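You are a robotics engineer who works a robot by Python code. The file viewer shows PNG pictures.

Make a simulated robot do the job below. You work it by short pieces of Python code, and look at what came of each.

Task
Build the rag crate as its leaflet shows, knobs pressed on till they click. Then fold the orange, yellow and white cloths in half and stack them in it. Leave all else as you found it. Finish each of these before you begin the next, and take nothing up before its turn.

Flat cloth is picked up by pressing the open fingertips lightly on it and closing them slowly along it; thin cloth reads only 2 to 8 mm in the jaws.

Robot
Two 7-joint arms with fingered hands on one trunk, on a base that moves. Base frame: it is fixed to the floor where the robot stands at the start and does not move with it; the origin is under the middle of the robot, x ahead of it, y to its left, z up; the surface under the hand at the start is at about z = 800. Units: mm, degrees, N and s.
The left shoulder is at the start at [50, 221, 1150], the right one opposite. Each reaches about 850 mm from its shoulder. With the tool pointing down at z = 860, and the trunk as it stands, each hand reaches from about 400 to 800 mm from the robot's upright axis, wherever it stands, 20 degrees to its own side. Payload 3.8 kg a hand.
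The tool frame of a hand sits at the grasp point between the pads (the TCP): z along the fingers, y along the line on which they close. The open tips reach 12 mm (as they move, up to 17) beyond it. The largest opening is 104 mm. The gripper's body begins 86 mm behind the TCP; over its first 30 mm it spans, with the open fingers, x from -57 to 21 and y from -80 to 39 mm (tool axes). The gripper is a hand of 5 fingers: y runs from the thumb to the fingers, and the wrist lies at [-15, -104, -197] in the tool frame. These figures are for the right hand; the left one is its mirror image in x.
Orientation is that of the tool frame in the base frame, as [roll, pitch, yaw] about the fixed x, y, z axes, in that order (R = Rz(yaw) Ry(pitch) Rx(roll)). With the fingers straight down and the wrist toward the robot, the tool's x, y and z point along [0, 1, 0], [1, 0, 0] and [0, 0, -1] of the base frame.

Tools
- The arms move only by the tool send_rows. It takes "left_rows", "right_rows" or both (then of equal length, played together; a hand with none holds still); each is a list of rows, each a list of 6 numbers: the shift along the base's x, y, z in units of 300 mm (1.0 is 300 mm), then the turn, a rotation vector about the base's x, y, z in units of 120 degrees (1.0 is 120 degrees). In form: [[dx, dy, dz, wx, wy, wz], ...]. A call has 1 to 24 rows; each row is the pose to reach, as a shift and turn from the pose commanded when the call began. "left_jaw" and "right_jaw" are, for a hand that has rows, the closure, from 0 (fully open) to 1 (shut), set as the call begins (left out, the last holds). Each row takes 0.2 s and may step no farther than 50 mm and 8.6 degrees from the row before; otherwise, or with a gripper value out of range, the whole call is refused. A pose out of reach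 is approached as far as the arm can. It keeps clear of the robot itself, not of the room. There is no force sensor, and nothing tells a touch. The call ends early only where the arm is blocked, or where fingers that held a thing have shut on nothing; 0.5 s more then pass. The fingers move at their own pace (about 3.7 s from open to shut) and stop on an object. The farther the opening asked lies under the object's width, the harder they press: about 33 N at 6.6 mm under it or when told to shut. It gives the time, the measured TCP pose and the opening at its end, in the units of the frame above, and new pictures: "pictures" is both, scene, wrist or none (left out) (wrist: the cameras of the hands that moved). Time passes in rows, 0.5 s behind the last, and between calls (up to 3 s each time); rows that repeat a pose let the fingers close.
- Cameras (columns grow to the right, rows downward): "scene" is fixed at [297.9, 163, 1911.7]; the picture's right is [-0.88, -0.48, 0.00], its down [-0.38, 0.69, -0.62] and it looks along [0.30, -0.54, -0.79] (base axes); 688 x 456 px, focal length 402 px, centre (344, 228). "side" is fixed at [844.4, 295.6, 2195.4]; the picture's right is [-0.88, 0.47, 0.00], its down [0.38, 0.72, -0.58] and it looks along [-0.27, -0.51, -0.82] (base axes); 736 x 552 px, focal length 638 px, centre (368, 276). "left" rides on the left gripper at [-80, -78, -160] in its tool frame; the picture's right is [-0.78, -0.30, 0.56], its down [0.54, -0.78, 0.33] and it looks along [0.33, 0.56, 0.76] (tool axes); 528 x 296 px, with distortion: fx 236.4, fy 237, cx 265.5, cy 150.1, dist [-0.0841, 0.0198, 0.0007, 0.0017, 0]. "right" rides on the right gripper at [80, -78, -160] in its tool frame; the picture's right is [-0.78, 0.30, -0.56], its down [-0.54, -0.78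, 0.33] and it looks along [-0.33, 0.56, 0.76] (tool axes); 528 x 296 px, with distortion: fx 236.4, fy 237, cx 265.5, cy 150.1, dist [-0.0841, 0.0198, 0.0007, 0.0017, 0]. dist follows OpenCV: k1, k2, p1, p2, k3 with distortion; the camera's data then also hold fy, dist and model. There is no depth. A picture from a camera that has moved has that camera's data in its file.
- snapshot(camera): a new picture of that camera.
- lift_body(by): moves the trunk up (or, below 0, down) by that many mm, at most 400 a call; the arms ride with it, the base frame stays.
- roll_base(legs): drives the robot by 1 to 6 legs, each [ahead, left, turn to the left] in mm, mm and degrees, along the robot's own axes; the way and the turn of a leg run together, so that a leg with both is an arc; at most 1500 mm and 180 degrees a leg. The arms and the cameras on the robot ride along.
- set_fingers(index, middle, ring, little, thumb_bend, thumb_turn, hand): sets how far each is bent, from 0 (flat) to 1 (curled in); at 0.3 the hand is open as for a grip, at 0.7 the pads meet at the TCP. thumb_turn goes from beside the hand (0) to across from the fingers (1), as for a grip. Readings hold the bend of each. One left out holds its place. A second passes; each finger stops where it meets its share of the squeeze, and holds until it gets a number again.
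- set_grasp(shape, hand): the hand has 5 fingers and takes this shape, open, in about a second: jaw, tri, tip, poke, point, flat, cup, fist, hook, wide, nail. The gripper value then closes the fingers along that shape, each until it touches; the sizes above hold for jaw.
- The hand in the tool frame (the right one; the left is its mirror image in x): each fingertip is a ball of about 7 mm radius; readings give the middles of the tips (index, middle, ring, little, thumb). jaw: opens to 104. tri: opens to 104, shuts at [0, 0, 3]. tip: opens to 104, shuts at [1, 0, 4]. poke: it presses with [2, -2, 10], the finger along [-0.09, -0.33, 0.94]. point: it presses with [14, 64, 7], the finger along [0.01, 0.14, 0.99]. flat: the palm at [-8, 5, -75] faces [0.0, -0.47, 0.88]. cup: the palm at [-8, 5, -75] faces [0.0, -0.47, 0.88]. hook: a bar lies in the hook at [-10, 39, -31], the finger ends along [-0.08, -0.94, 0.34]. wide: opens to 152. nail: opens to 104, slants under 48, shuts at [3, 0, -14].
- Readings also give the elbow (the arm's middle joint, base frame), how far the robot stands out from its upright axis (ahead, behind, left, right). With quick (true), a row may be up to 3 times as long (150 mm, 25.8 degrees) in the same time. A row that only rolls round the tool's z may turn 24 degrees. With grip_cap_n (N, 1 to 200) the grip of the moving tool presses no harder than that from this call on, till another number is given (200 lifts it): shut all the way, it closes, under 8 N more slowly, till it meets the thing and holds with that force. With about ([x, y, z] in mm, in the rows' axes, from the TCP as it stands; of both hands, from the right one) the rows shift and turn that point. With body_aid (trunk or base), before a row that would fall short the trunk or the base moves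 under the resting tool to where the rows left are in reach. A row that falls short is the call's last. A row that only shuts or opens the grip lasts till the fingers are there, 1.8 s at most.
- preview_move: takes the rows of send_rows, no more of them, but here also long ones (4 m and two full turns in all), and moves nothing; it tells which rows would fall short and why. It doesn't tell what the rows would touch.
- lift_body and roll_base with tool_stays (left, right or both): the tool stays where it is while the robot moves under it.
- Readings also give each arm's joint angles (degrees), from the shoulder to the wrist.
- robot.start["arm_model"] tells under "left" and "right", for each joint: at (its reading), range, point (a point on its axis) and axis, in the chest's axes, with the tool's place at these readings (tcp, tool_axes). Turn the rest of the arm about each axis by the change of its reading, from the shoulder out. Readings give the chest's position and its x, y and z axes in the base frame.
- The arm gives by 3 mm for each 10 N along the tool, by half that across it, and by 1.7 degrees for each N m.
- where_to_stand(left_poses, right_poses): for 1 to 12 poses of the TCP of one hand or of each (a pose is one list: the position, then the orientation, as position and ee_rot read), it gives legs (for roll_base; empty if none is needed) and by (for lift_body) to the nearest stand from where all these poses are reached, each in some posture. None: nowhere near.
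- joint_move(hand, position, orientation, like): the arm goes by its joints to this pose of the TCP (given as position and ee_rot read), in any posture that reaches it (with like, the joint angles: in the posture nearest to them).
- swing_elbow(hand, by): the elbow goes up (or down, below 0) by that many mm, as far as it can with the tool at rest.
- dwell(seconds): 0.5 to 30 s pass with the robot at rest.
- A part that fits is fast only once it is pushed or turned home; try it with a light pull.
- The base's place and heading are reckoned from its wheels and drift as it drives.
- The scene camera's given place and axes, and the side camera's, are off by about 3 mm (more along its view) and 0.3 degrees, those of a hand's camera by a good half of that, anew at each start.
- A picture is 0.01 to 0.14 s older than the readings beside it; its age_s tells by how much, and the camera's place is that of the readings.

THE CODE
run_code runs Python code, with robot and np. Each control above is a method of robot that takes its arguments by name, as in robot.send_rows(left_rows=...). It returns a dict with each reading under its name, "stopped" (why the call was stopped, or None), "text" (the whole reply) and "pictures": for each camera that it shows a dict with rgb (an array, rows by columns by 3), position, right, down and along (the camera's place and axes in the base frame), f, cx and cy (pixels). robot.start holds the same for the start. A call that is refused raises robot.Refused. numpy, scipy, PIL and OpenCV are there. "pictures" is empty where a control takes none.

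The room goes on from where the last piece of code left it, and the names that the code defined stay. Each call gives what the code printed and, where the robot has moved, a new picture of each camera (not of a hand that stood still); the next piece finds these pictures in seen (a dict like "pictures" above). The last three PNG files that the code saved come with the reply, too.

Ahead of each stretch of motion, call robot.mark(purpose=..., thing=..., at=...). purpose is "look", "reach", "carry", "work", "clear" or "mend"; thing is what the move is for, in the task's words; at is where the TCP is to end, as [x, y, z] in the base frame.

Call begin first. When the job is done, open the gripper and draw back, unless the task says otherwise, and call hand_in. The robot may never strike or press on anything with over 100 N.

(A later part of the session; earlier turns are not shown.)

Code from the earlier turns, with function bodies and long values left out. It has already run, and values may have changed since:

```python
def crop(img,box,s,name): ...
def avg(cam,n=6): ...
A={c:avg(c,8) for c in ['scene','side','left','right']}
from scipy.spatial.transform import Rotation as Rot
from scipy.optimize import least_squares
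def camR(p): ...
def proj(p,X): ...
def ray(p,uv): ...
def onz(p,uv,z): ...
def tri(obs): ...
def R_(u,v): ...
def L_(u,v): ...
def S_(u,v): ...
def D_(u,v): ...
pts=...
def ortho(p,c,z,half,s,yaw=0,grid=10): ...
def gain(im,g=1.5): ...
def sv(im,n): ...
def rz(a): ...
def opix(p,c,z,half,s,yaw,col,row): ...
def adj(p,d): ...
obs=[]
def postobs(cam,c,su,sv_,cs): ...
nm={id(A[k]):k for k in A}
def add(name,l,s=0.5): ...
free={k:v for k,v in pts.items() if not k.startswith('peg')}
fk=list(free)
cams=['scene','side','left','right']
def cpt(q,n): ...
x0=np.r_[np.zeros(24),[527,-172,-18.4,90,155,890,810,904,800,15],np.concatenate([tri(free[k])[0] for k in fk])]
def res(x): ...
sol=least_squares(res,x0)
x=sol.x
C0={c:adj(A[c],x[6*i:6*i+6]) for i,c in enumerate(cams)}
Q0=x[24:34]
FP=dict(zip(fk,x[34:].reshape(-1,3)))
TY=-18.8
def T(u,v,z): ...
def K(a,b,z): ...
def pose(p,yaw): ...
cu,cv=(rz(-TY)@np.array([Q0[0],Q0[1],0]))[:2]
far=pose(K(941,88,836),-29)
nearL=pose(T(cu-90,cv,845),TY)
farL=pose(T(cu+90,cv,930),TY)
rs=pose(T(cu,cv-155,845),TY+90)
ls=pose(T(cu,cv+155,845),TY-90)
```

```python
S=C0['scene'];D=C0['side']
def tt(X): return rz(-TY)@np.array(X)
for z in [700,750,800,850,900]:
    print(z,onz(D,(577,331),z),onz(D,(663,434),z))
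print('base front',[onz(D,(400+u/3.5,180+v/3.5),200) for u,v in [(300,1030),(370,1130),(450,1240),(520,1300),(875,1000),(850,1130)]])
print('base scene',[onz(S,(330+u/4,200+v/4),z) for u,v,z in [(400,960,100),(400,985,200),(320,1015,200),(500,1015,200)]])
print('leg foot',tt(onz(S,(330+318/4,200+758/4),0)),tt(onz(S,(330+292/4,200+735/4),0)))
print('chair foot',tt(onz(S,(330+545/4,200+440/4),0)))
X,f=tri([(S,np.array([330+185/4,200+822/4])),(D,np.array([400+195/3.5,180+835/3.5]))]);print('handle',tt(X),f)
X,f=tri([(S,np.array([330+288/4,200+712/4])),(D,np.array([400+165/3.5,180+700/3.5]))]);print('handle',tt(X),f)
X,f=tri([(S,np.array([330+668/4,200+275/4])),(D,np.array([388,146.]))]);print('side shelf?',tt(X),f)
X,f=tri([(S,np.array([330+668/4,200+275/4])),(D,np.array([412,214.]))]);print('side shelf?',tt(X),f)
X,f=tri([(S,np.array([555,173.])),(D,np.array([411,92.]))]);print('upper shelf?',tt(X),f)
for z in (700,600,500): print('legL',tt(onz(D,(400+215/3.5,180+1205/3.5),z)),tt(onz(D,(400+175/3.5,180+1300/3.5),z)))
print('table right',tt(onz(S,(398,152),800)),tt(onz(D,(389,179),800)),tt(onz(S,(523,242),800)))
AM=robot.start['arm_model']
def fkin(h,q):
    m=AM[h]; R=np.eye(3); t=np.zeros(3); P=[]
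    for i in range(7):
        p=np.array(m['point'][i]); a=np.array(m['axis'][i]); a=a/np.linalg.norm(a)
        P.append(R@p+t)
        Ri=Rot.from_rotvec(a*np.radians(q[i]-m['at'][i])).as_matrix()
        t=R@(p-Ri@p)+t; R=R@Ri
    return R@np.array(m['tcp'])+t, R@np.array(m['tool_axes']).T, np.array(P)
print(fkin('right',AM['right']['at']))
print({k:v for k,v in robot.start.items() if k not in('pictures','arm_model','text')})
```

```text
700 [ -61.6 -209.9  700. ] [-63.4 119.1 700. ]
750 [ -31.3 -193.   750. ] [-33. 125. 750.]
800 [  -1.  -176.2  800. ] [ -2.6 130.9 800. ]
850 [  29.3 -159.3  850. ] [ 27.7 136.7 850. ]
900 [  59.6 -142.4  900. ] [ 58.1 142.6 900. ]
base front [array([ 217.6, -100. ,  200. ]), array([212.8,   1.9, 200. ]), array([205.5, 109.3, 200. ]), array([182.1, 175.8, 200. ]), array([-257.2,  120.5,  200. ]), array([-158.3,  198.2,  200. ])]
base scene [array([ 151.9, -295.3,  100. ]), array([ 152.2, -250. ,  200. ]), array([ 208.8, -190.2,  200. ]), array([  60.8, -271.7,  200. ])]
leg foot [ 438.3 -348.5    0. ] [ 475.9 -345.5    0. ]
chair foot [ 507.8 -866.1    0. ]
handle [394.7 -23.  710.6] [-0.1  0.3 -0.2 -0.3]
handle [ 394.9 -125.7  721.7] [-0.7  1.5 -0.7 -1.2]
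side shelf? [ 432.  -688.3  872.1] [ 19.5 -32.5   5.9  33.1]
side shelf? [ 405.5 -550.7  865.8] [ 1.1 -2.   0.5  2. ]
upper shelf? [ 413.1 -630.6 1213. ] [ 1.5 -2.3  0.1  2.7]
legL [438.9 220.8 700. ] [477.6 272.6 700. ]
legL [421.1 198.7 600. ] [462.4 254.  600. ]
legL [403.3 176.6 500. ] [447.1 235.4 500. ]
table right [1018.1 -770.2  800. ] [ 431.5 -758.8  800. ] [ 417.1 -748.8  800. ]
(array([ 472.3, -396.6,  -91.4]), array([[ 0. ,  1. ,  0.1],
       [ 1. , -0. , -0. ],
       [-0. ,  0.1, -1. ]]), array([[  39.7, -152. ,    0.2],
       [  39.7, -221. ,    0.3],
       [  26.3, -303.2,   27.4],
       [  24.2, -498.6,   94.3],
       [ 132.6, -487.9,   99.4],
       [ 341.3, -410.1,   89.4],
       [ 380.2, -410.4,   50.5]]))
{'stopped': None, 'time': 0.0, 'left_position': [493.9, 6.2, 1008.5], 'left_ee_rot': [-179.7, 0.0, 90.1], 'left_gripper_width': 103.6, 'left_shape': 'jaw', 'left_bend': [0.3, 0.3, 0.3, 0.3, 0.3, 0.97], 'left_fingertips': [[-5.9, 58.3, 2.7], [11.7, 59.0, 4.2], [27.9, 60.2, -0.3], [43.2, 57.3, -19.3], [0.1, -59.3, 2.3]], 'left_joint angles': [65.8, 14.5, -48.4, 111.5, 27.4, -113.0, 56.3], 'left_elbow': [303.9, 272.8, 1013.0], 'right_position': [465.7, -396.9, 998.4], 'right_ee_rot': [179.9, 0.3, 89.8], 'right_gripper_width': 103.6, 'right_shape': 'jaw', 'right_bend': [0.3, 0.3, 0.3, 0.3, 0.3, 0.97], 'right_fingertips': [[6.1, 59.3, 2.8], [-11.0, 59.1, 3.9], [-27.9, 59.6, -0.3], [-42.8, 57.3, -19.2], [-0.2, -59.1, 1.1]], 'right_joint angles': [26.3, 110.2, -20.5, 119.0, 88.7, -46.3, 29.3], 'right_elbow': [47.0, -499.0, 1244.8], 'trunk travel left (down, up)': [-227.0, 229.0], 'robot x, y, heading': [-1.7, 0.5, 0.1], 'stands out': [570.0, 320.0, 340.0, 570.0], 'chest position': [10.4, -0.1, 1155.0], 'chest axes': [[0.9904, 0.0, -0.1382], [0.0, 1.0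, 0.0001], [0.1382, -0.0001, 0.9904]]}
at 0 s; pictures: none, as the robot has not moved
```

```python
def toolR(yaw,tilt=0,side=0):
    # yaw: heading of tool y; tilt>0 leans the wrist back toward the thumb side (fingers point ahead)
    return rz(yaw)@Rot.from_euler('y',-tilt,degrees=True).as_matrix()@Rot.from_euler('x',side,degrees=True).as_matrix()@np.array([[0,1,0],[1,0,0],[0,0,-1.]])
def chest_for(u0,v0,hd,dz=0):
    Rb=rz(hd); Rc=Rb@np.array(robot.start['chest axes']).T
    return T(u0,v0,0)+Rb@np.array([12,0,1155+dz]),Rc
def fkfast(h,q):
    m=AM[h]; R=np.eye(3); t=np.zeros(3); P=[];Ax=[]
    for i in range(7):
        p=PT[h][i]; a=AX[h][i]; P.append(R@p+t); Ax.append(R@a)
        th=np.radians(q[i]-m['at'][i]); Kx=KX[h][i]
        Ri=np.eye(3)+np.sin(th)*Kx+(1-np.cos(th))*Kx@Kx
        t=R@(p-Ri@p)+t; R=R@Ri
    return R@TC[h]+t,R@TA[h],np.array(P),np.array(Ax)
PT={h:np.array(AM[h]['point']) for h in AM}; AX={h:np.array(AM[h]['axis'])/np.linalg.norm(AM[h]['axis'],axis=1)[:,None] for h in AM}
KX={h:[np.array([[0,-a[2],a[1]],[a[2],0,-a[0]],[-a[1],a[0],0]]) for a in AX[h]] for h in AM}
TC={h:np.array(AM[h]['tcp']) for h in AM}; TA={h:Rot.from_matrix(np.array(AM[h]['tool_axes']).T).as_matrix() for h in AM}
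RG={h:np.array(AM[h]['range']) for h in AM}
def ik(h,ch,p,R,q0,it=60,null=0.0):
    pc=ch[1].T@(p-ch[0]); Rc=ch[1].T@R; q=np.array(q0,float); lo,hi=RG[h].T
    for k in range(it):
        t,Rt,P,Ax=fkfast(h,q); e=np.r_[pc-t,300*Rot.from_matrix(Rc@Rt.T).as_rotvec()]
        J=np.r_[np.cross(Ax,t-P).T,300*Ax.T]
        Ji=J.T@np.linalg.inv(J@J.T+20*np.eye(6)); dq=np.degrees(Ji@e)
        if null and k<it-10:
            g=np.exp(-(q-lo)/12)-np.exp(-(hi-q)/12); dq+=(np.eye(7)-Ji@J)@g*null
        dq*=min(1,15/max(1e-9,abs(dq).max())); q=np.clip(q+dq,lo,hi)
        if not null and np.linalg.norm(e)<0.05: break
    return q,np.linalg.norm(e),min((q-lo).min(),(hi-q).min()),(ch[1]@P.T).T+ch[0]
tasks={'far':(K(941,88,836),-29),'dl2':(K(911,88,836),-29),'dl1':(K(851,88,836),-29),'nearL':(T(cu-90,cv,845),TY),'nearLup':(T(cu-90,cv,930),TY),'farL':(T(cu+90,cv,845),TY),
'rs':(T(cu,cv-155,845),TY+90),'rsup':(T(cu,cv-155,930),TY+90),'ls':(T(cu,cv+155,845),TY-90),'lsup':(T(cu,cv+155,930),TY-90),'sR':(K(821,-8,836),-29),'sL':(K(821,180,836),-29)}
q0={'right':[30,50,0,90,50,-40,20],'left':[30,50,0,90,50,-40,20]}
for st in [(190,0,TY,0),(190,-40,TY,-80),(190,-94,0,0),(190,-60,-10,-80),(190,0,-30,-80)]:
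    ch=chest_for(*st); print(st)
    for h in ['right','left']:
        for n,(p,yw) in tasks.items():
            if h=='right' and n in('ls','lsup'): continue
            if h=='left' and n in('rs','rsup'): continue
            q,e,m,P=ik(h,ch,p,toolR(yw),q0[h],null=15)
            print('  ',h,n,'err %.0f margin %.0f'%(e,m),q.round(),'elbow',tt(P[3]).round())
```

```text
30.] elbow [145. 207. 873.]
   left nearLup err 29 margin 0 [ -15.  -16.  -59.  144.  -56. -104.   12.] elbow [151. 118. 890.]
   left farL err 0 margin 17 [ 42.  21. -56. 117.   9. -98.  59.] elbow [412. 305. 926.]
   left ls err 0 margin 21 [ 27.  63. -31. 123.  91. -71. -50.] elbow [ 314.  475. 1020.]
   left lsup err 0 margin 17 [ 40.  67. -31. 127. 101. -76. -43.] elbow [ 331.  484. 1056.]
   left sR err 0 margin 13 [ 76. -10. -76.  49.  33. -65.  54.] elbow [ 506.  141. 1052.]
   left sL err 0 margin 37 [ 61.  14. -53.  73.  28. -69.  34.] elbow [484. 269. 992.]
(190, -40, -18.8, -80)
   right far err 2 margin 5 [ 92. -14. -51.   7.  28. -58.  36.] elbow [ 522. -180. 1047.]
   right dl2 err 0 margin 23 [ 81.   0. -56.  44.  27. -73.  47.] elbow [ 525. -239. 1000.]
   right dl1 err 0 margin 30 [ 73.   9. -56.  69.  24. -85.  55.] elbow [ 513. -280.  962.]
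   right nearL err 0 margin 4 [ -11.  -19.  -64.  137.  -58. -105.   20.] elbow [ 167. -141.  812.]
   right nearLup err 0 margin 8 [134.  12. -95. 136.  86. -87. 125.] elbow [ 478. -292. 1240.]
   right farL err 0 margin 17 [ 82.  19. -80. 113.  40. -98.  85.] elbow [ 516. -331.  994.]
   right rs err 0 margin 17 [ 49.  58. -42. 127.  93. -76. -33.] elbow [ 371. -498.  954.]
   right rsup err 0 margin 18 [ 66.  59. -44. 126. 104. -81. -27.] elbow [ 397. -499.  998.]
   right sR err 0 margin 25 [ 64.  26. -50.  92.  27. -90.  53.] elbow [ 477. -368.  932.]
   right sL err 0 margin 19 [ 81.  -4. -68.  55.  30. -82.  64.] elbow [ 522. -213.  998.]
   left far err 27 margin 5 [ 91. -18. -50.   7.  35. -53.  17.] elbow [ 519.   96. 1028.]
   left dl2 err 0 margin 16 [ 86.  -7. -62.  31.  42. -60.  27.] elbow [ 525.  119. 1025.]
   left dl1 err 0 margin 30 [ 76.   7. -59.  65.  35. -74.  38.] elbow [518. 192. 972.]
   left nearL err 81 margin 0 [  76.   36.  -84.  144.   38. -115.  104.] elbow [476. 331. 976.]
   left nearLup err 79 margin 0 [132.  38. -95. 144.  83. -89. 116.] elbow [ 449.  336. 1208.]
   left farL err 0 margin 19 [ 74.  38. -72. 125.  39. -96.  76.] elbow [470. 339. 976.]
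   left ls err 0 margin 19 [ 31.  73. -23. 125. 106. -76. -51.] elbow [304. 457. 991.]
   left lsup err 0 margin 20 [ 50.  74. -28. 124. 115. -83. -44.] elbow [ 323.  458. 1019.]
   left sR err 0 margin 22 [ 80.  -1. -69.  65.  36. -76.  51.] elbow [521. 148. 988.]
   left sL err 0 margin 38 [ 68.  21. -51.  80.  36. -77.  32.] elbow [493. 264. 944.]
(190, -94, 0, 0)
   right far err 0 margin 39 [ 64.  16. -38.  54.  12. -74.  50.] elbow [ 566. -263. 1009.]
   right dl2 err 0 margin 36 [ 59.  18. -38.  65.  11. -79.  53.] elbow [ 556. -280.  990.]
   right dl1 err 0 margin 28 [ 51.  21. -39.  82.   9. -87.  58.] elbow [ 535. -302.  963.]
   right nearL err 0 margin 11 [-13. -10. -55. 133. -58. -99.  43.] elbow [ 204. -245.  879.]
   right nearLup err 0 margin 1 [ -10.  -22.  -60.  137.  -68. -108.   29.] elbow [ 205. -182.  897.]
   right farL err 0 margin 9 [  29.   10.  -42.  116.  -11. -106.   56.] elbow [ 438. -277.  886.]
   right rs err 0 margin 7 [  4.  75. -16. 137.  82. -54. -27.] elbow [ 422. -544. 1064.]
   right rsup err 0 margin 3 [ -6.  98.   8. 141. 105. -46. -26.] elbow [ 440. -548. 1184.]
   right sR err 0 margin 25 [ 38.  37. -32. 104.  15. -90.  59.] elbow [ 497. -394.  950.]
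   right sL err 0 margin 28 [ 60.   9. -48.  69.   8. -87.  66.] elbow [ 548. -232.  987.]
   left far err 199 margin 6 [ 78. -17. -58.  17.  31. -50.  19.] elbow [ 452.   85. 1097.]
   left dl2 err 157 margin 6 [ 77. -17. -60.  20.  34. -50.  19.] elbow [ 451.   84. 1093.]
   left dl1 err 0 margin 2 [ 82. -21. -78.  24.  55. -48.  21.] elbow [ 450.   87. 1083.]
   left nearL err 8 margin 0 [ 13.  24. -55. 144.  -7. -99.  40.] elbow [173. 238. 876.]
   left nearLup err 49 margin 0 [ 89.  37. -90. 144.  45. -96.  91.] elbow [ 354.  355. 1109.]
   left farL err 0 margin 28 [ 49.  19. -61. 111.  19. -87.  48.] elbow [333. 261. 945.]
   left ls err 0 margin 34 [ 55.  48. -53. 102.  97. -81. -67.] elbow [ 260.  377. 1017.]
   left lsup err 0 margin 30 [ 67.  51. -56. 105. 106. -85. -60.] elbow [ 271.  392. 1061.]
   left sR err 2 margin 0 [ 81. -23. -85.  37.  48. -54.  40.] elbow [ 446.   78. 1076.]
   left sL err 0 margin 22 [ 74.  -1. -65.  49.  44. -56.  19.] elbow [ 434.  188. 1041.]
(190, -60, -10, -80)
   right far err 0 margin 30 [ 78.   7. -47.  45.  21. -75.  46.] elbow [ 556. -243.  990.]
   right dl2 err 0 margin 34 [ 73.  12. -48.  59.  21. -81.  50.] elbow [ 549. -265.  967.]
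   right dl1 err 0 margin 25 [ 67.  17. -50.  78.  21. -90.  57.] elbow [ 537. -296.  941.]
   right nearL err 0 margin 3 [ -12.  -20.  -62.  138.  -63. -105.   24.] elbow [ 180. -161.  814.]
   right nearLup err 0 margin 7 [137.  13. -97. 137.  90. -89. 130.] elbow [ 507. -274. 1249.]
   right farL err 0 margin 16 [ 85.  27. -83. 117.  43. -99.  93.] elbow [ 555. -333. 1013.]
   right rs err 0 margin 10 [ 35.  68. -29. 134.  93. -71. -29.] elbow [ 394. -520.  971.]
   right rsup err 0 margin 11 [ 54.  68. -32. 133. 105. -78. -22.] elbow [ 420. -516. 1003.]
   right sR err 0 margin 22 [ 59.  36. -46. 100.  28. -93.  58.] elbow [ 503. -391.  930.]
   right sL err 0 margin 26 [ 75.   5. -59.  66.  22. -89.  65.] elbow [ 547. -227.  969.]
   left far err 92 margin 5 [ 86. -18. -51.  17.  32. -56.  19.] elbow [ 485.   73. 1060.]
   left dl2 err 67 margin 5 [ 88. -18. -54.  17.  37. -56.  19.] elbow [ 485.   72. 1064.]
   left dl1 err 0 margin 20 [ 82.  -3. -68.  53.  43. -67.  35.] elbow [ 492.  168. 1002.]
   left nearL err 69 margin 0 [ 98.  35. -97. 144.  48. -99. 107.] elbow [ 438.  347. 1065.]
   left nearLup err 58 margin 0 [127.  36. -93. 144.  78. -87. 108.] elbow [ 405.  347. 1189.]
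   left farL err 0 margin 21 [ 72.  30. -71. 120.  37. -94.  69.] elbow [430. 324. 962.]
   left ls err 0 margin 28 [ 52.  62. -42. 116. 104. -82. -53.] elbow [291. 430. 972.]
   left lsup err 0 margin 28 [ 69.  63. -46. 116. 114. -86. -47.] elbow [ 310.  435. 1013.]
   left sR err 0 margin 13 [ 86. -10. -78.  55.  45. -69.  48.] elbow [ 493.  130. 1015.]
   left sL err 0 margin 34 [ 73.  11. -57.  69.  40. -72.  28.] elbow [470. 241. 964.]
(190, 0, -30, -80)
   right far err 46 margin 5 [ 86. -18. -46.  17.  20. -60.  35.] elbow [ 480. -147. 1065.]
   right dl2 err 25 margin 5 [ 88. -18. -55.  18.  29. -61.  36.] elbow [ 479. -144. 1065.]
   right dl1 err 0 margin 22 [ 80.  -1. -65.  56.  33. -75.  51.] elbow [ 480. -248.  994.]
   right nearL err 0 margin 5 [  -9.  -17.  -63.  139.  -50. -105.   14.] elbow [ 155. -107.  805.]
   right nearLup err 0 margin 6 [130.  13. -93. 138.  80. -85. 116.] elbow [ 433. -312. 1223.]
   right farL err 0 margin 20 [ 78.  13. -78. 109.  37. -95.  75.] elbow [ 460. -318.  977.]
   right rs err 0 margin 27 [ 61.  49. -53. 117.  97. -79. -42.] elbow [ 332. -462.  956.]
   right rsup err 0 margin 27 [ 76.  49. -55. 117. 107. -83. -36.] elbow [ 353. -467. 1006.]
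   right sR err 0 margin 32 [ 69.  16. -55.  81.  29. -83.  47.] elbow [ 441. -332.  945.]
   right sL err 0 margin 8 [ 88. -15. -79.  43.  42. -72.  60.] elbow [ 484. -178. 1028.]
   left far err 0 margin 22 [ 85.  -1. -52.  30.  34. -62.  28.] elbow [ 560.  124. 1020.]
   left dl2 err 0 margin 30 [ 78.   7. -52.  51.  31. -71.  35.] elbow [561. 167. 985.]
   left dl1 err 0 margin 34 [ 69.  16. -52.  75.  29. -81.  43.] elbow [551. 215. 949.]
   left nearL err 80 margin 0 [ -22.  -12.  -57.  144.  -62. -101.   17.] elbow [144. 146. 819.]
   left nearLup err 75 margin 0 [138.  34. -98. 144.  90. -91. 128.] elbow [ 506.  305. 1233.]
   left farL err 0 margin 14 [ 79.  46. -77. 130.  42. -98.  88.] elbow [ 530.  351. 1002.]
   left ls err 0 margin 9 [-17.  71.  25. 135. 103. -74. -44.] elbow [328. 484. 983.]
   left lsup err 0 margin 10 [ -7.  77.  31. 134. 115. -80. -37.] elbow [ 351.  487. 1015.]
   left sR err 0 margin 30 [ 74.   7. -61.  72.  28. -83.  54.] elbow [553. 163. 964.]
   left sL err 0 margin 33 [ 62.  31. -45.  90.  34. -82.  39.] elbow [527. 295. 932.]
at 0 s; pictures: none, as the robot has not moved
```

```python
def path_ik(h,ch,plist,q):
    out=[]
    for p,R in plist:
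        q,e,m,P=ik(h,ch,p,R,q,null=15,it=40); out.append((e,m,q,P))
    return out
for st in [(170,-60,-5),(150,-90,0),(170,-90,-5),(170,-40,0),(130,-90,0)]:
    print(st)
    for n,dzs in [('far',[-80,0]),('dl2',[-80,0,60]),('dl1',[0,100]),('nearL',[0,100,200]),('nearLup',[0,100,200]),('rsup',[0,100,200]),('farL',[0,100,200])]:
        s=''
        for dz in dzs:
            q,e,m,P=ik('right',chest_for(*st,dz),tasks[n][0],toolR(tasks[n][1]),q0['right'],null=15,it=45)
            s+=' | dz%d e%.0f m%.0f el%s'%(dz,e,m,tt(P[3]).round())
        print('  ',n,s)
    for n,dzs in [('sL',[-80,0,100]),('ls',[0,100])]:
        s=''
        for dz in dzs:
            q,e,m,P=ik('left',chest_for(*st,dz),tasks[n][0],toolR(tasks[n][1]),q0['left'],null=15,it=45)
            s+=' | dz%d e%.0f m%.0f el%s'%(dz,e,m,tt(P[3]).round())
        print('  L',n,s)
```

```text
(170, -60, -5)
   far  | dz-80 e0 m34 el[ 551. -234.  983.] | dz0 e0 m32 el[ 541. -222. 1038.]
   dl2  | dz-80 e0 m33 el[ 544. -255.  958.] | dz0 e0 m36 el[ 529. -247. 1009.] | dz60 e0 m33 el[ 521. -233. 1056.]
   dl1  | dz0 e0 m32 el[ 506. -275.  972.] | dz100 e0 m36 el[ 484. -258. 1047.]
   nearL  | dz0 e0 m9 el[ 188. -228.  871.] | dz100 e0 m19 el[ 221. -293.  963.] | dz200 e0 m33 el[ 220. -303. 1064.]
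   nearLup  | dz0 e0 m3 el[ 190. -156.  889.] | dz100 e0 m10 el[ 193. -241.  968.] | dz200 e0 m21 el[ 222. -298. 1063.]
   rsup  | dz0 e0 m10 el[ 389. -520. 1073.] | dz100 e0 m15 el[ 370. -512. 1130.] | dz200 e0 m26 el[ 352. -491. 1184.]
   farL  | dz0 e0 m12 el[ 438. -289.  909.] | dz100 e0 m28 el[ 383. -288.  979.] | dz200 e0 m34 el[ 356. -278. 1069.]
  L sL  | dz-80 e0 m23 el[446. 208. 989.] | dz0 e0 m21 el[ 437.  195. 1038.] | dz100 e0 m10 el[ 434.  139. 1132.]
  L ls  | dz0 e0 m34 el[ 270.  400. 1003.] | dz100 e0 m39 el[ 258.  374. 1063.]
(150, -90, 0)
   far  | dz-80 e0 m35 el[ 549. -232.  994.] | dz0 e0 m28 el[ 539. -217. 1054.]
   dl2  | dz-80 e0 m34 el[ 542. -255.  965.] | dz0 e0 m36 el[ 529. -247. 1017.] | dz60 e0 m33 el[ 521. -232. 1068.]
   dl1  | dz0 e0 m33 el[ 507. -278.  977.] | dz100 e0 m36 el[ 487. -260. 1053.]
   nearL  | dz0 e0 m13 el[ 204. -237.  867.] | dz100 e0 m22 el[ 237. -299.  959.] | dz200 e0 m31 el[ 241. -312. 1059.]
   nearLup  | dz0 e0 m2 el[ 208. -170.  886.] | dz100 e0 m14 el[ 208. -248.  965.] | dz200 e0 m24 el[ 239. -304. 1059.]
   rsup  | dz0 e0 m11 el[ 407. -533. 1083.] | dz100 e0 m16 el[ 389. -525. 1136.] | dz200 e0 m27 el[ 370. -505. 1187.]
   farL  | dz0 e0 m12 el[ 442. -292.  913.] | dz100 e0 m27 el[ 392. -294.  983.] | dz200 e0 m33 el[ 367. -284. 1073.]
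  L sL  | dz-80 e0 m10 el[ 418.  136. 1031.] | dz0 e8 m0 el[ 413.  113. 1085.] | dz100 e42 m9 el[ 399.   90. 1149.]
  L ls  | dz0 e0 m31 el[ 255.  361. 1012.] | dz100 e0 m36 el[ 248.  334. 1070.]
(170, -90, -5)
   far  | dz-80 e0 m29 el[ 551. -237.  997.] | dz0 e0 m26 el[ 542. -222. 1057.]
   dl2  | dz-80 e0 m34 el[ 546. -261.  968.] | dz0 e0 m31 el[ 533. -253. 1020.] | dz60 e0 m28 el[ 525. -237. 1070.]
   dl1  | dz0 e0 m33 el[ 511. -283.  979.] | dz100 e0 m32 el[ 491. -265. 1056.]
   nearL  | dz0 e0 m14 el[ 202. -238.  870.] | dz100 e0 m23 el[ 232. -298.  959.] | dz200 e0 m29 el[ 236. -310. 1059.]
   nearLup  | dz0 e0 m1 el[ 204. -173.  890.] | dz100 e0 m15 el[ 206. -249.  967.] | dz200 e0 m25 el[ 235. -302. 1059.]
   rsup  | dz0 e0 m10 el[ 413. -529. 1049.] | dz100 e0 m15 el[ 387. -524. 1111.] | dz200 e0 m27 el[ 366. -505. 1170.]
   farL  | dz0 e0 m12 el[ 442. -291.  910.] | dz100 e0 m27 el[ 394. -295.  983.] | dz200 e0 m31 el[ 370. -286. 1073.]
  L sL  | dz-80 e0 m26 el[441. 195. 983.] | dz0 e0 m24 el[ 432.  182. 1032.] | dz100 e0 m16 el[ 430.  137. 1120.]
  L ls  | dz0 e0 m32 el[ 261.  377. 1009.] | dz100 e0 m37 el[ 252.  352. 1069.]
(170, -40, 0)
   far  | dz-80 e0 m35 el[ 561. -240.  958.] | dz0 e0 m43 el[ 547. -232. 1009.]
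   dl2  | dz-80 e0 m30 el[ 552. -258.  940.] | dz0 e0 m39 el[ 534. -250.  988.] | dz60 e0 m42 el[ 524. -239. 1032.]
   dl1  | dz0 e0 m30 el[ 510. -276.  960.] | dz100 e0 m43 el[ 484. -258. 1032.]
   nearL  | dz0 e0 m2 el[ 184. -229.  876.] | dz100 e0 m14 el[ 223. -297.  971.] | dz200 e0 m30 el[ 222. -303. 1073.]
   nearLup  | dz0 e17 m0 el[ 182. -149.  890.] | dz100 e0 m3 el[ 190. -242.  974.] | dz200 e0 m16 el[ 225. -301. 1072.]
   rsup  | dz0 e0 m6 el[ 367. -501. 1060.] | dz100 e0 m12 el[ 355. -500. 1147.] | dz200 e0 m23 el[ 358. -486. 1217.]
   farL  | dz0 e0 m11 el[ 447. -292.  909.] | dz100 e0 m27 el[ 382. -287.  977.] | dz200 e0 m39 el[ 353. -276. 1066.]
  L sL  | dz-80 e0 m11 el[ 436.  192. 1019.] | dz0 e0 m7 el[ 430.  169. 1071.] | dz100 e52 m0 el[ 414.  158. 1131.]
  L ls  | dz0 e0 m34 el[ 273.  405. 1000.] | dz100 e0 m38 el[ 260.  379. 1059.]
(130, -90, 0)
   far  | dz-80 e0 m9 el[ 526. -185. 1052.] | dz0 e14 m7 el[ 521. -208. 1067.]
   dl2  | dz-80 e0 m36 el[ 527. -237.  984.] | dz0 e0 m33 el[ 516. -226. 1041.] | dz60 e0 m16 el[ 512. -195. 1111.]
   dl1  | dz0 e0 m36 el[ 495. -267.  989.] | dz100 e0 m34 el[ 478. -246. 1069.]
   nearL  | dz0 e0 m13 el[ 206. -235.  864.] | dz100 e0 m22 el[ 236. -298.  957.] | dz200 e0 m32 el[ 235. -310. 1058.]
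   nearLup  | dz0 e0 m3 el[ 210. -167.  883.] | dz100 e0 m14 el[ 210. -247.  961.] | dz200 e0 m24 el[ 237. -303. 1057.]
   rsup  | dz0 e0 m15 el[ 396. -524. 1068.] | dz100 e0 m20 el[ 376. -517. 1126.] | dz200 e0 m31 el[ 360. -498. 1183.]
   farL  | dz0 e0 m14 el[ 434. -293.  922.] | dz100 e0 m29 el[ 385. -291.  989.] | dz200 e0 m33 el[ 360. -279. 1078.]
  L sL  | dz-80 e25 m0 el[ 399.  119. 1038.] | dz0 e31 m8 el[ 393.   96. 1094.] | dz100 e67 m7 el[ 379.   83. 1151.]
  L ls  | dz0 e0 m31 el[ 252.  353. 1015.] | dz100 e0 m35 el[ 247.  325. 1074.]
at 0 s; pictures: none, as the robot has not moved
```

```python
from scipy.spatial.transform import Slerp
from scipy.interpolate import PchipInterpolator
ST=dict(robot.start); CMD={}
def mp(h,r=None):
    r=r or ST; return np.array(r[h+'_position'],float),Rot.from_euler('xyz',r[h+'_ee_rot'],degrees=True).as_matrix()
def sync(hs=('left','right')):
    for h in hs: CMD[h]=mp(h)
sync()
def upd(r):
    global ST
    ST={**ST,**{k:v for k,v in r.items() if k!='pictures'}}
    if r.get('stopped'): print('STOPPED:',r['stopped'])
    return r
def show(hs=('left','right')):
    for h in hs:
        p,R=mp(h); print(h,'pos',p,'tab',tt(p),'rot',ST[h+'_ee_rot'],'w',ST[h+'_gripper_width'],'q',ST[h+'_joint angles'],'elb',tt(ST[h+'_elbow']),'cmd-meas',CMD[h][0]-p)
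    print('t',ST['time'],'base',ST['robot x, y, heading'],'chest',ST['chest position'],ST['chest axes'][0],ST['trunk travel left (down, up)'])
def mkpath(h,wps,step,rstep):
    p0,R0=CMD[h]; ps=[p0]; rv=[np.zeros(3)]; Rl=R0
    for w in wps:
        p,R=w if isinstance(w,tuple) else (w,None)
        R=Rl if R is None else R; Rl=R
        ps.append(np.array(p,float)); rv.append(np.degrees(Rot.from_matrix(R@R0.T).as_rotvec()))
    ps=np.array(ps); rv=np.array(rv)
    d=np.maximum(np.linalg.norm(np.diff(ps,axis=0),axis=1)/step,np.linalg.norm(np.diff(rv,axis=0),axis=1)/rstep)+1e-4
    s=np.r_[0,np.cumsum(d)]
    return PchipInterpolator(s/s[-1],np.c_[ps-p0,rv],axis=0),s[-1]
def mkrows(paths,step=38,rstep=6.5,n=None,ease=True,hold=0):
    F={h:mkpath(h,w,step,rstep) for h,w in paths.items()}
    N=n or max(1,int(np.ceil(max(f[1] for f in F.values())*(1.12 if ease else 1))))
    while True:
        t=np.arange(1,N+1)/N
        if ease and N>3: t=0.7*t+0.3*(1-np.cos(np.pi*t))/2
        V={h:F[h][0](t) for h in F}; ok=True
        for v in V.values():
            vv=np.r_[np.zeros((1,6)),v]; Rr=Rot.from_rotvec(np.radians(vv[:,3:]))
            if np.linalg.norm(np.diff(vv[:,:3],axis=0),axis=1).max()>49 or np.degrees((Rr[1:]*Rr[:-1].inv()).magnitude()).max()>8.4 or np.linalg.norm(np.diff(vv[:,3:],axis=0),axis=1).max()>8.5: ok=False
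        if ok: break
        N+=1
    return {h:np.r_[v,np.tile(v[-1],(hold,1))] for h,v in V.items()}
def torows(v): return (v/np.array([300]*3+[120]*3)).tolist()
def prev(left=None,right=None,**kw):
    V=mkrows({h:w for h,w in (('left',left),('right',right)) if w is not None},**kw)
    n=len(next(iter(V.values()))); idx=np.arange(n) if n<=24 else np.linspace(0,n-1,24).round().astype(int)
    r=robot.preview_move(**{h+'_rows':torows(v[idx]) for h,v in V.items()}); print(n,'rows:',r['text'])
def go(left=None,right=None,lj=None,rj=None,pictures=None,extra={},**kw):
    V=mkrows({h:w for h,w in (('left',left),('right',right)) if w is not None},**kw)
    ab={h:[(CMD[h][0]+x[:3],Rot.from_rotvec(np.radians(x[3:])).as_matrix()@CMD[h][1]) for x in v] for h,v in V.items()}
    n=len(next(iter(V.values()))); k=int(np.ceil(n/24))
    for ci,idx in enumerate(np.array_split(np.arange(n),k)):
        a=dict(extra)
        for h in V:
            a[h+'_rows']=torows(np.array([np.r_[ab[h][i][0]-CMD[h][0],np.degrees(Rot.from_matrix(ab[h][i][1]@CMD[h][1].T).as_rotvec())] for i in idx]))
        if ci==0:
            if lj is not None: a['left_jaw']=lj
            if rj is not None: a['right_jaw']=rj
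        if pictures and ci==k-1: a['pictures']=pictures
        r=upd(robot.send_rows(**a))
        if r.get('stopped'):
            print(r['text'][:600]); sync(tuple(V)); return r
        for h in V: CMD[h]=ab[h][idx[-1]]
    return r
def mark(pu,th,at): robot.mark(purpose=pu,thing=th,at=[float(round(x,1)) for x in at])
HD=-7; B0=T(165,-65,0); print(B0)
def pre(p): return rz(-HD)@(np.array(p)-B0)
pR=pre(T(700,-70,970)); pL=pre(T(520,300,990)); print(pR,pL)
prev(left=[(pL,toolR(TY-65-HD))],right=[(pR,toolR(-29-HD))])
```

```text
[ 135.2 -114.7    0. ]
[ 522.7 -114.3  970. ] [422.1 284.7 990. ]
14 rows: every row is in reach
left fingertips at the last pose, as now bent (base frame): [[429.0, 227.0, 987.0], [446.0, 230.0, 986.0], [463.0, 233.0, 990.0], [477.0, 239.0, 1009.0], [408.0, 342.0, 988.0]]
right fingertips at the last pose, as now bent (base frame): [[578.0, -130.0, 968.0], [573.0, -146.0, 967.0], [567.0, -162.0, 971.0], [559.0, -175.0, 990.0], [468.0, -92.0, 969.0]]
at 0 s; pictures: scene, side
```

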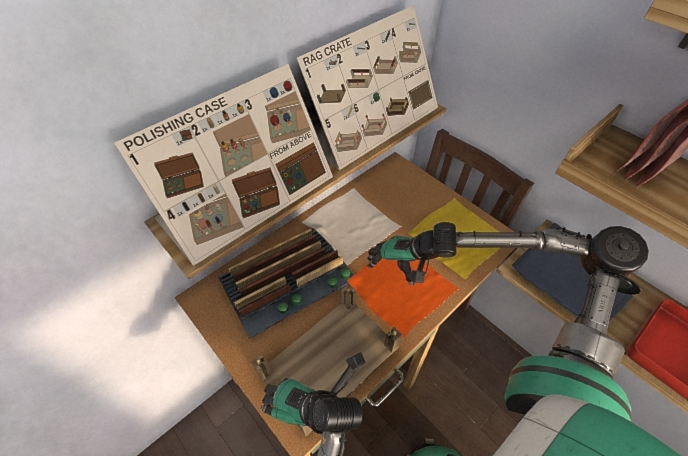

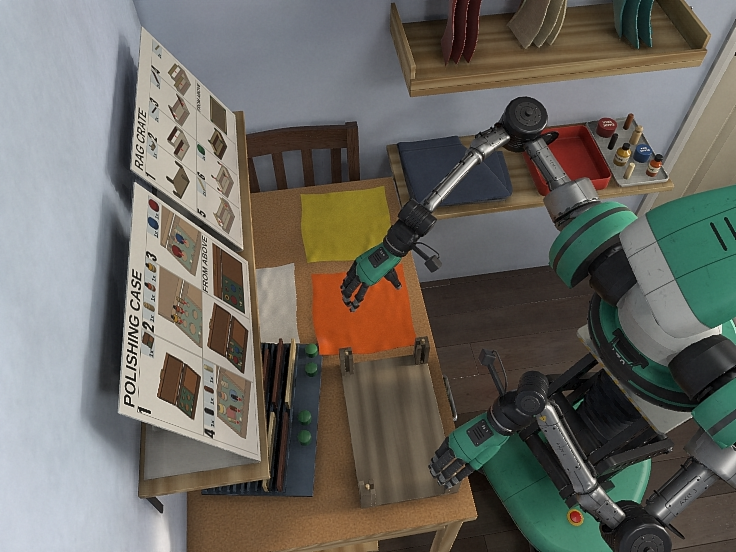

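```python
mark('reach','first dark long slat',pR)
r=go(left=[(pL,toolR(TY-65-HD))],right=[(pR,toolR(-29-HD))],rj=0.84)
show(); print(ST['right_fingertips'],ST['right_bend'])
```

```text
left pos [422.4 284.3 990.4] tab [308.2 405.3 990.4] rot [-180.0, -0.1, 12.9] w 103.6 q [32.3, 56.7, -0.6, 110.7, 97.3, -99.4, -44.3] elb [ -14.3  486.3 1015.1] cmd-meas [-0.3  0.4 -0.4]
right pos [ 522.7 -113.9  969.6] tab [531.5  60.6 969.6] rot [-179.9, 0.0, 68.1] w 15.6 q [-48.0, 146.8, 55.9, 112.7, 73.0, -71.7, 102.4] elb [ 373.9 -254.1 1280. ] cmd-meas [-0.  -0.4  0.4]
t 3.5 base [-1.7, 0.5, 0.1] chest [10.4, -0.3, 1154.8] [0.9904, 0.0, -0.1384] [-227.0, 229.0]
[[5.5, 14.9, 4.2], [-10.5, 14.7, 3.9], [-26.2, 15.5, -0.3], [-43.5, 18.2, -12.5], [-0.7, -15.8, 2.9]] [0.64, 0.64, 0.64, 0.64, 0.64, 1.0]
at 3 s; pictures: scene, right, left, side
```

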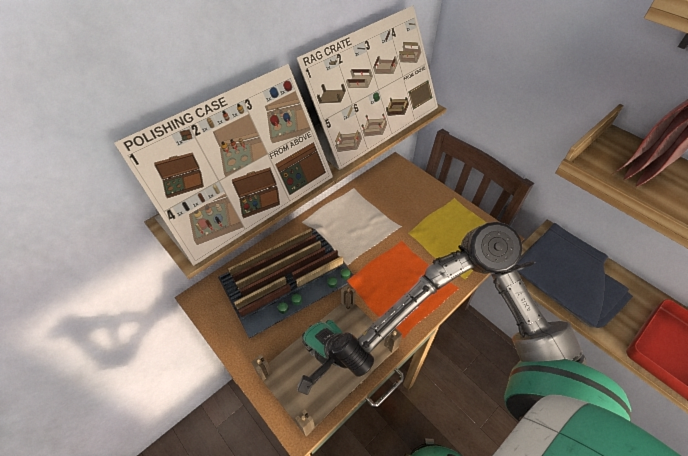

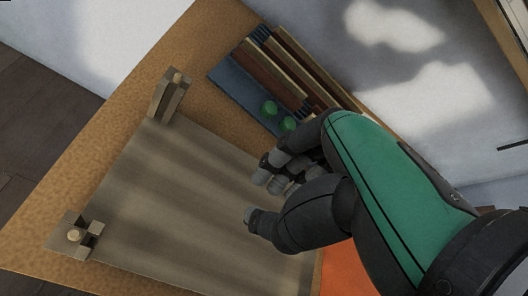

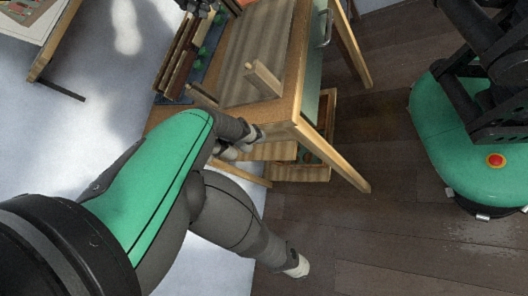

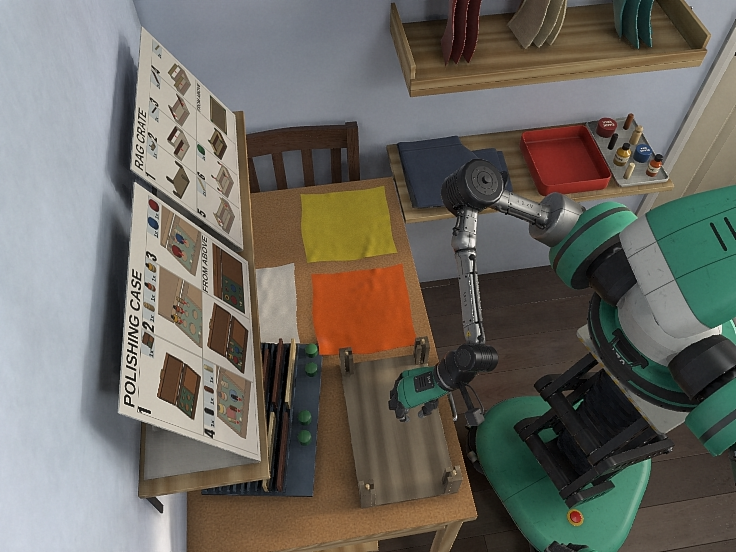

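```python
A1={c:avg(c,5) for c in ['scene','side','left','right']}
Lp=A1['left']
for uv in [(370,192),(372,86),(330,181),(335,92),(265,181)]: print(uv,tt(onz(Lp,uv,0)),tt(onz(Lp,uv,80)))
def chest(): return np.array(ST['chest position']),np.array(ST['chest axes']).T
ch=chest(); qn=np.array(ST['right_joint angles'])
for tgt in [pR,pR+[20,-30,20],pR+[30,-60,30]]:
    q,e,m,P=ik('right',ch,tgt,toolR(-29-HD),q0['right'],null=15); print(q,e,m,P[3])
    for s in np.linspace(0,1,9):
        t,R,P,_=fkfast('right',qn+(q-qn)*s); print('   ',tt(ch[1]@t+ch[0]),tt(ch[1]@P[3]+ch[0]),(ch[1]@R)[:,2])
crop(gain(A1['right']['rgb']),(220,90,380,270),7,'a.png')
crop(gain(A1['left']['rgb']),(140,0,260,120),8,'b.png')
crop(gain(A1['side']['rgb']),(370,330,500,440),8,'c.png')
```

```text
(370, 192) [433.2 219.9   0. ] [416.9 234.5  80. ]
(372, 86) [ 433.  -348.7    0. ] [ 416.8 -294.6   80. ]
(330, 181) [629.3 172.9   0. ] [599.5 190.7  80. ]
(335, 92) [ 637.8 -352.5    0. ] [ 607.3 -298.1   80. ]
(265, 181) [1034.7  184.2    0. ] [976.6 201.3  80. ]
[ 93.1  40.7 -81.9 112.7  51.3 -97.   89.3] 1.9216776922914523e-13 17.97367011516053 [ 289.7 -389.4 1133.5]
    [531.3  60.4 970.1] [ 374.4 -253.6 1280. ] [-0. -0. -1.]
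    [ 613.2  -98.6 1030.8] [ 325.6 -333.1 1303.5] [ 0.1 -0.1 -1. ]
    [ 625.7 -236.5 1053.5] [ 274.7 -400.9 1286.2] [ 0.1 -0.1 -1. ]
    [ 607.3 -312.9 1024.5] [ 240.5 -446.2 1235.3] [ 0.1 -0.  -1. ]
    [ 590.9 -309.6  969.3] [ 235.9 -461.7 1168.7] [ 0.1  0.1 -1. ]
    [ 584.7 -237.2  926.1] [ 262.7 -445.9 1109.8] [ 0.   0.3 -1. ]
    [ 577.3 -128.   916.9] [ 311.1 -403.3 1079. ] [-0.   0.3 -0.9]
    [557.8 -19.7 937.2] [ 363.2 -342.8 1087.3] [-0.1  0.2 -1. ]
    [531.7  60.2 970. ] [ 399.8 -275.3 1133.5] [-0. -0. -1.]
[ 92.4  43.6 -77.5 109.9  51.9 -96.3  82.5] 7.157860808195956e-14 18.746912796348013 [ 280.5 -401.9 1133.4]
    [531.3  60.4 970.1] [ 374.4 -253.6 1280. ] [-0. -0. -1.]
    [ 614.4  -95.  1034.4] [ 326.1 -331.3 1304.5] [ 0.1 -0.1 -1. ]
    [ 629.8 -232.8 1062.9] [ 275.4 -398.3 1289.4] [ 0.1 -0.1 -1. ]
    [ 613.7 -314.7 1040.3] [ 240.5 -444.1 1241.2] [ 0.1 -0.  -1. ]
    [ 599.1 -321.   988.9] [ 234.1 -461.8 1177. ] [ 0.1  0.1 -1. ]
    [ 596.  -258.8  945.3] [ 258.4 -449.5 1118.6] [ 0.1  0.2 -1. ]
    [ 594.4 -156.1  933.6] [ 304.8 -411.1 1086.1] [-0.   0.3 -1. ]
    [582.1 -47.8 953.4] [ 356.6 -354.6 1091. ] [-0.1  0.2 -1. ]
    [560.3  38.3 990. ] [ 395.  -290.  1133.4] [-0. -0. -1.]
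[ 89.8  46.8 -72.7 108.9  51.4 -95.8  76.9] 3.69909601409708e-13 19.174696858170492 [ 269.1 -414.9 1127. ]
    [531.3  60.4 970.1] [ 374.4 -253.6 1280. ] [-0. -0. -1.]
    [ 614.3  -90.6 1035.9] [ 327.2 -329.2 1304.9] [ 0.1 -0.1 -1. ]
    [ 632.  -227.2 1068.7] [ 277.2 -395.  1292.1] [ 0.1 -0.1 -1. ]
    [ 617.9 -313.3 1052.2] [ 241.6 -441.3 1247.3] [ 0.1 -0.1 -1. ]
    [ 603.8 -329.2 1005. ] [ 232.6 -461.4 1185.6] [ 0.1  0.1 -1. ]
    [ 601.6 -278.3  961. ] [ 253.3 -453.2 1127.4] [ 0.1  0.2 -1. ]
    [ 603.6 -183.8  945.6] [ 296.5 -419.5 1092. ] [ 0.   0.3 -1. ]
    [597.2 -77.6 962.6] [ 347.5 -367.4 1091.2] [-0.   0.2 -1. ]
    [ 579.4   13.1 1000. ] [ 388.5 -306.  1127. ] [-0. -0. -1.]
at 3 s; pictures: a.png, b.png, c.png
```

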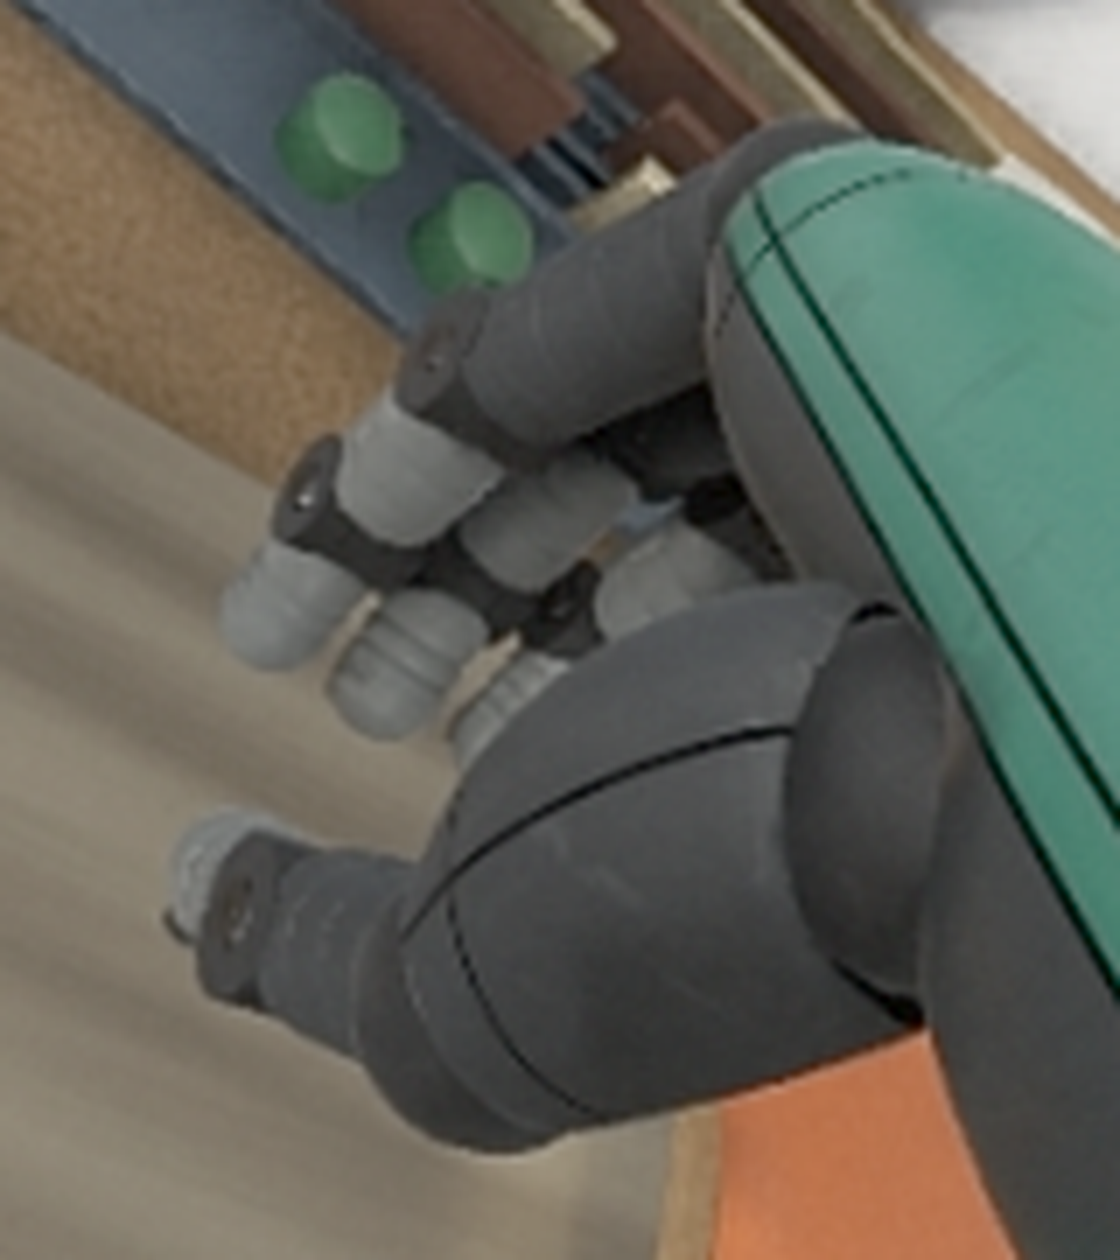

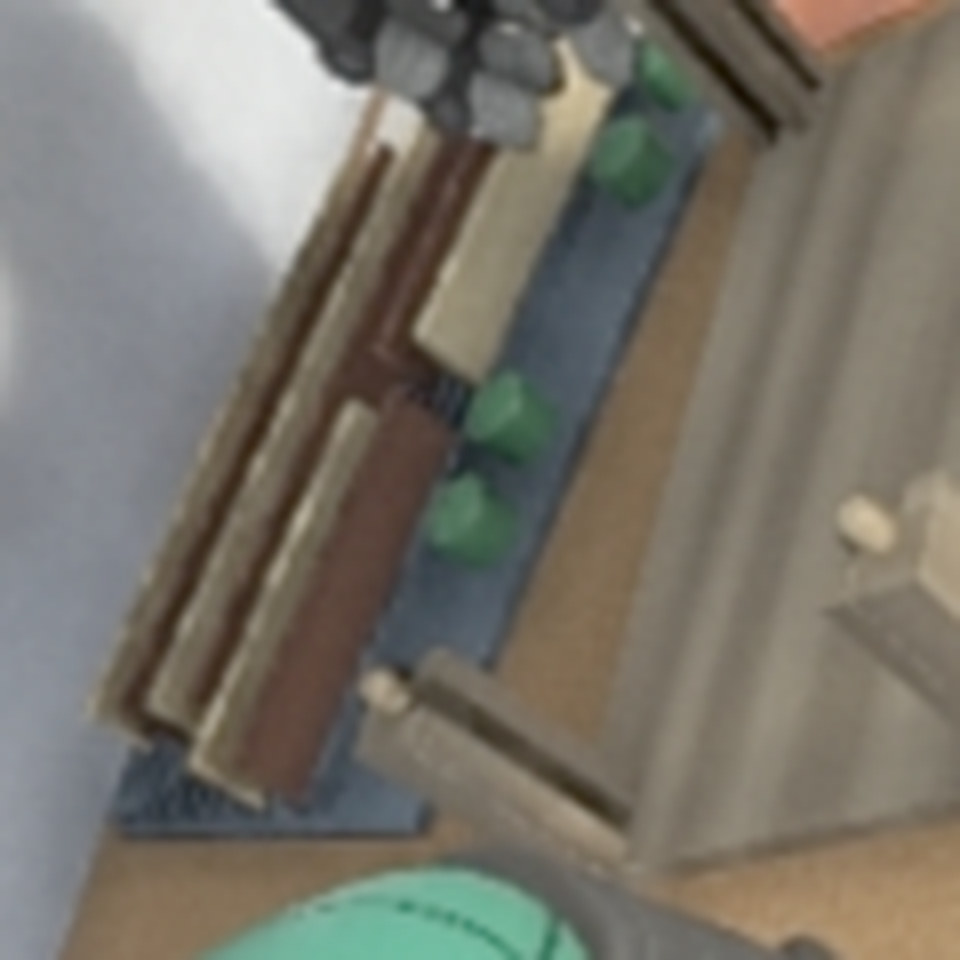

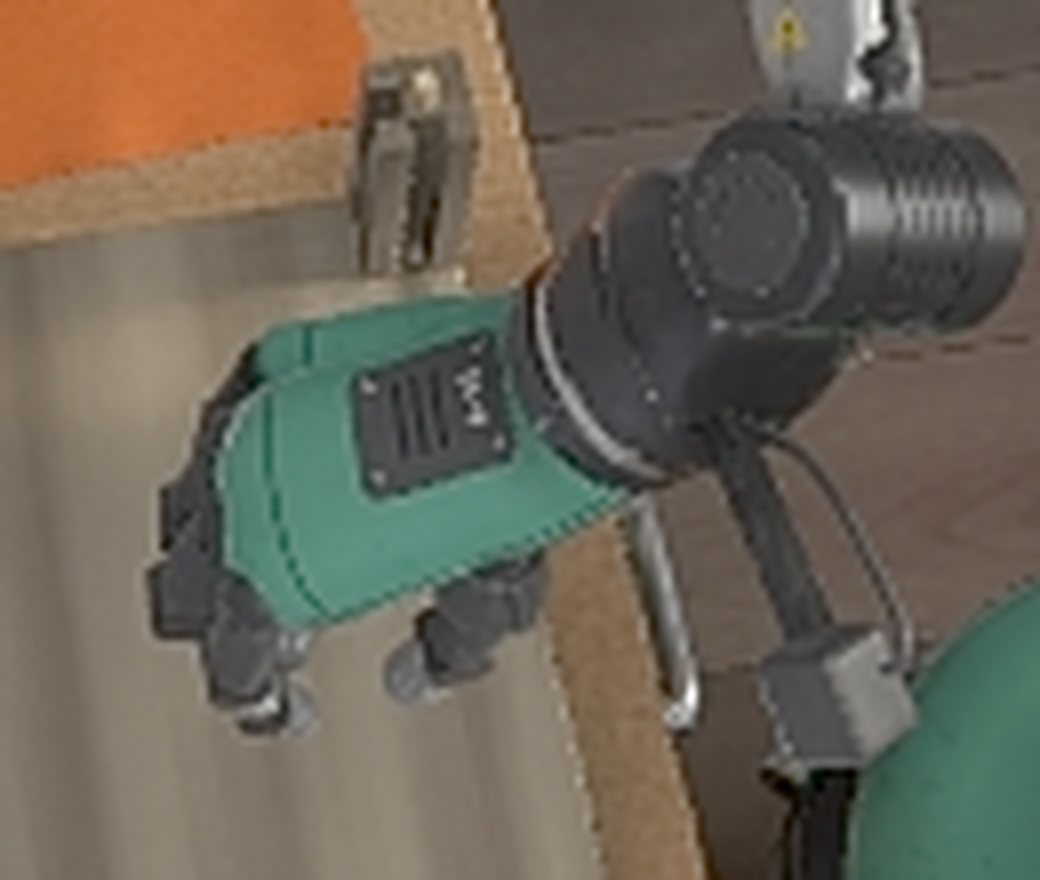

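```python
def tocam_tool(p,h,r=None):
    t,R=mp(h,r); q=dict(p); q['position']=R.T@(p['position']-t)
    for k in ['right','down','along']: q[k]=R.T@p[k]
    return q
Rt=tocam_tool(A1['right'],'right'); print(Rt['position'],camR(Rt).round(4).tolist())
def onplane(p,uv,ax,val):
    d=ray(p,uv); return p['position']+d*(val-p['position'][ax])/d[ax]
for n,(u,v),xx in [('idx tip',(272,618),5.5),('mid tip',(385,685),-10.5),('dip',(305,498),15),('pip',(433,358),18),('thumb tip',(228,862),-0.7),('ip',(235,912),8)]:
    print(n,onplane(Rt,(220+u/7,90+v/7),0,xx),onplane(Rt,(220+u/7,90+v/7),0,xx+2))
print((proj(Rt,ST['right_fingertips'])-[220,90])*7)
crop(gain(A1['scene']['rgb']),(30,280,190,400),6,'a.png')
```

```text
[  80.7  -77.3 -159.8] [[-0.7762, 0.2976, -0.5559], [-0.5353, -0.777, 0.3314], [-0.3334, 0.5547, 0.7623]]
idx tip [ 5.5 13.6  4. ] [ 7.5 11.2 -0.4]
mid tip [-10.5  12.4   0.9] [-8.5 10.4 -2.7]
dip [ 15.   19.  -13.8] [ 17.   16.  -18.3]
pip [ 18.   26.  -38.2] [ 20.   22.7 -42.1]
thumb tip [ -0.7 -15.3   5.6] [  1.3 -16.9   1.5]
ip [  8.  -28.  -17.2] [ 10.  -29.4 -21.1]
[[274.6 609.4]
 [376.  673.9]
 [492.  721.2]
 [660.6 748.3]
 [239.2 862.7]]
at 3 s; pictures: a.png
```

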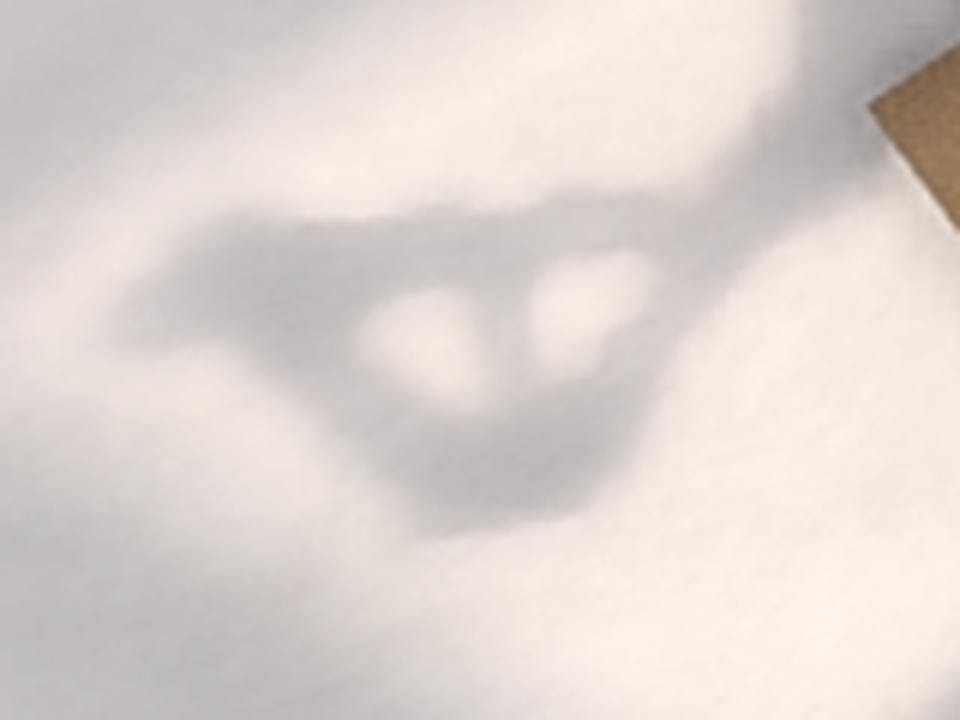

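```python
def eul(R): return [float(x) for x in Rot.from_matrix(R).as_euler('xyz',degrees=True)]
for tgt in [(540,-140,990),(535,-180,990),(530,-220,990),(520,-260,990),(510,-300,990),(500,-340,990)]:
    tgt=np.array(tgt,float); R=toolR(-29-HD)
    q,e,m,P=ik('right',chest(),tgt,R,q0['right'],null=15)
    mark('reach','first dark long slat',tgt)
    try:
        r=upd(robot.joint_move(hand='right',position=tgt.tolist(),orientation=eul(R),like=q.round(1).tolist())); print('moved',tgt,q); break
    except robot.Refused as ex: print(tgt,q,ex)
sync(('right',)); show()
```

```text
moved [ 540. -140.  990.] [ 93.4  43.3 -78.7 110.3  52.5 -96.2  83.6]
left pos [422.3 284.6 990.1] tab [308.1 405.5 990.1] rot [-180.0, -0.1, 13.0] w 103.6 q [32.3, 56.5, -0.4, 110.7, 97.1, -99.5, -44.2] elb [ -14.6  486.2 1014. ] cmd-meas [-0.2  0.1 -0.1]
right pos [ 540.7 -140.2  990.2] tab [557.   41.5 990.2] rot [-180.0, 0.0, 67.7] w 15.6 q [90.8, 42.8, -75.6, 110.2, 50.9, -97.8, 82.6] elb [ 396.1 -285.6 1127. ] cmd-meas [0. 0. 0.]
t 8.2 base [-1.7, 0.5, 0.1] chest [10.6, 0.1, 1154.5] [0.9903, 0.0, -0.1388] [-227.0, 229.0]
at 8 s; pictures: scene, right, side
```

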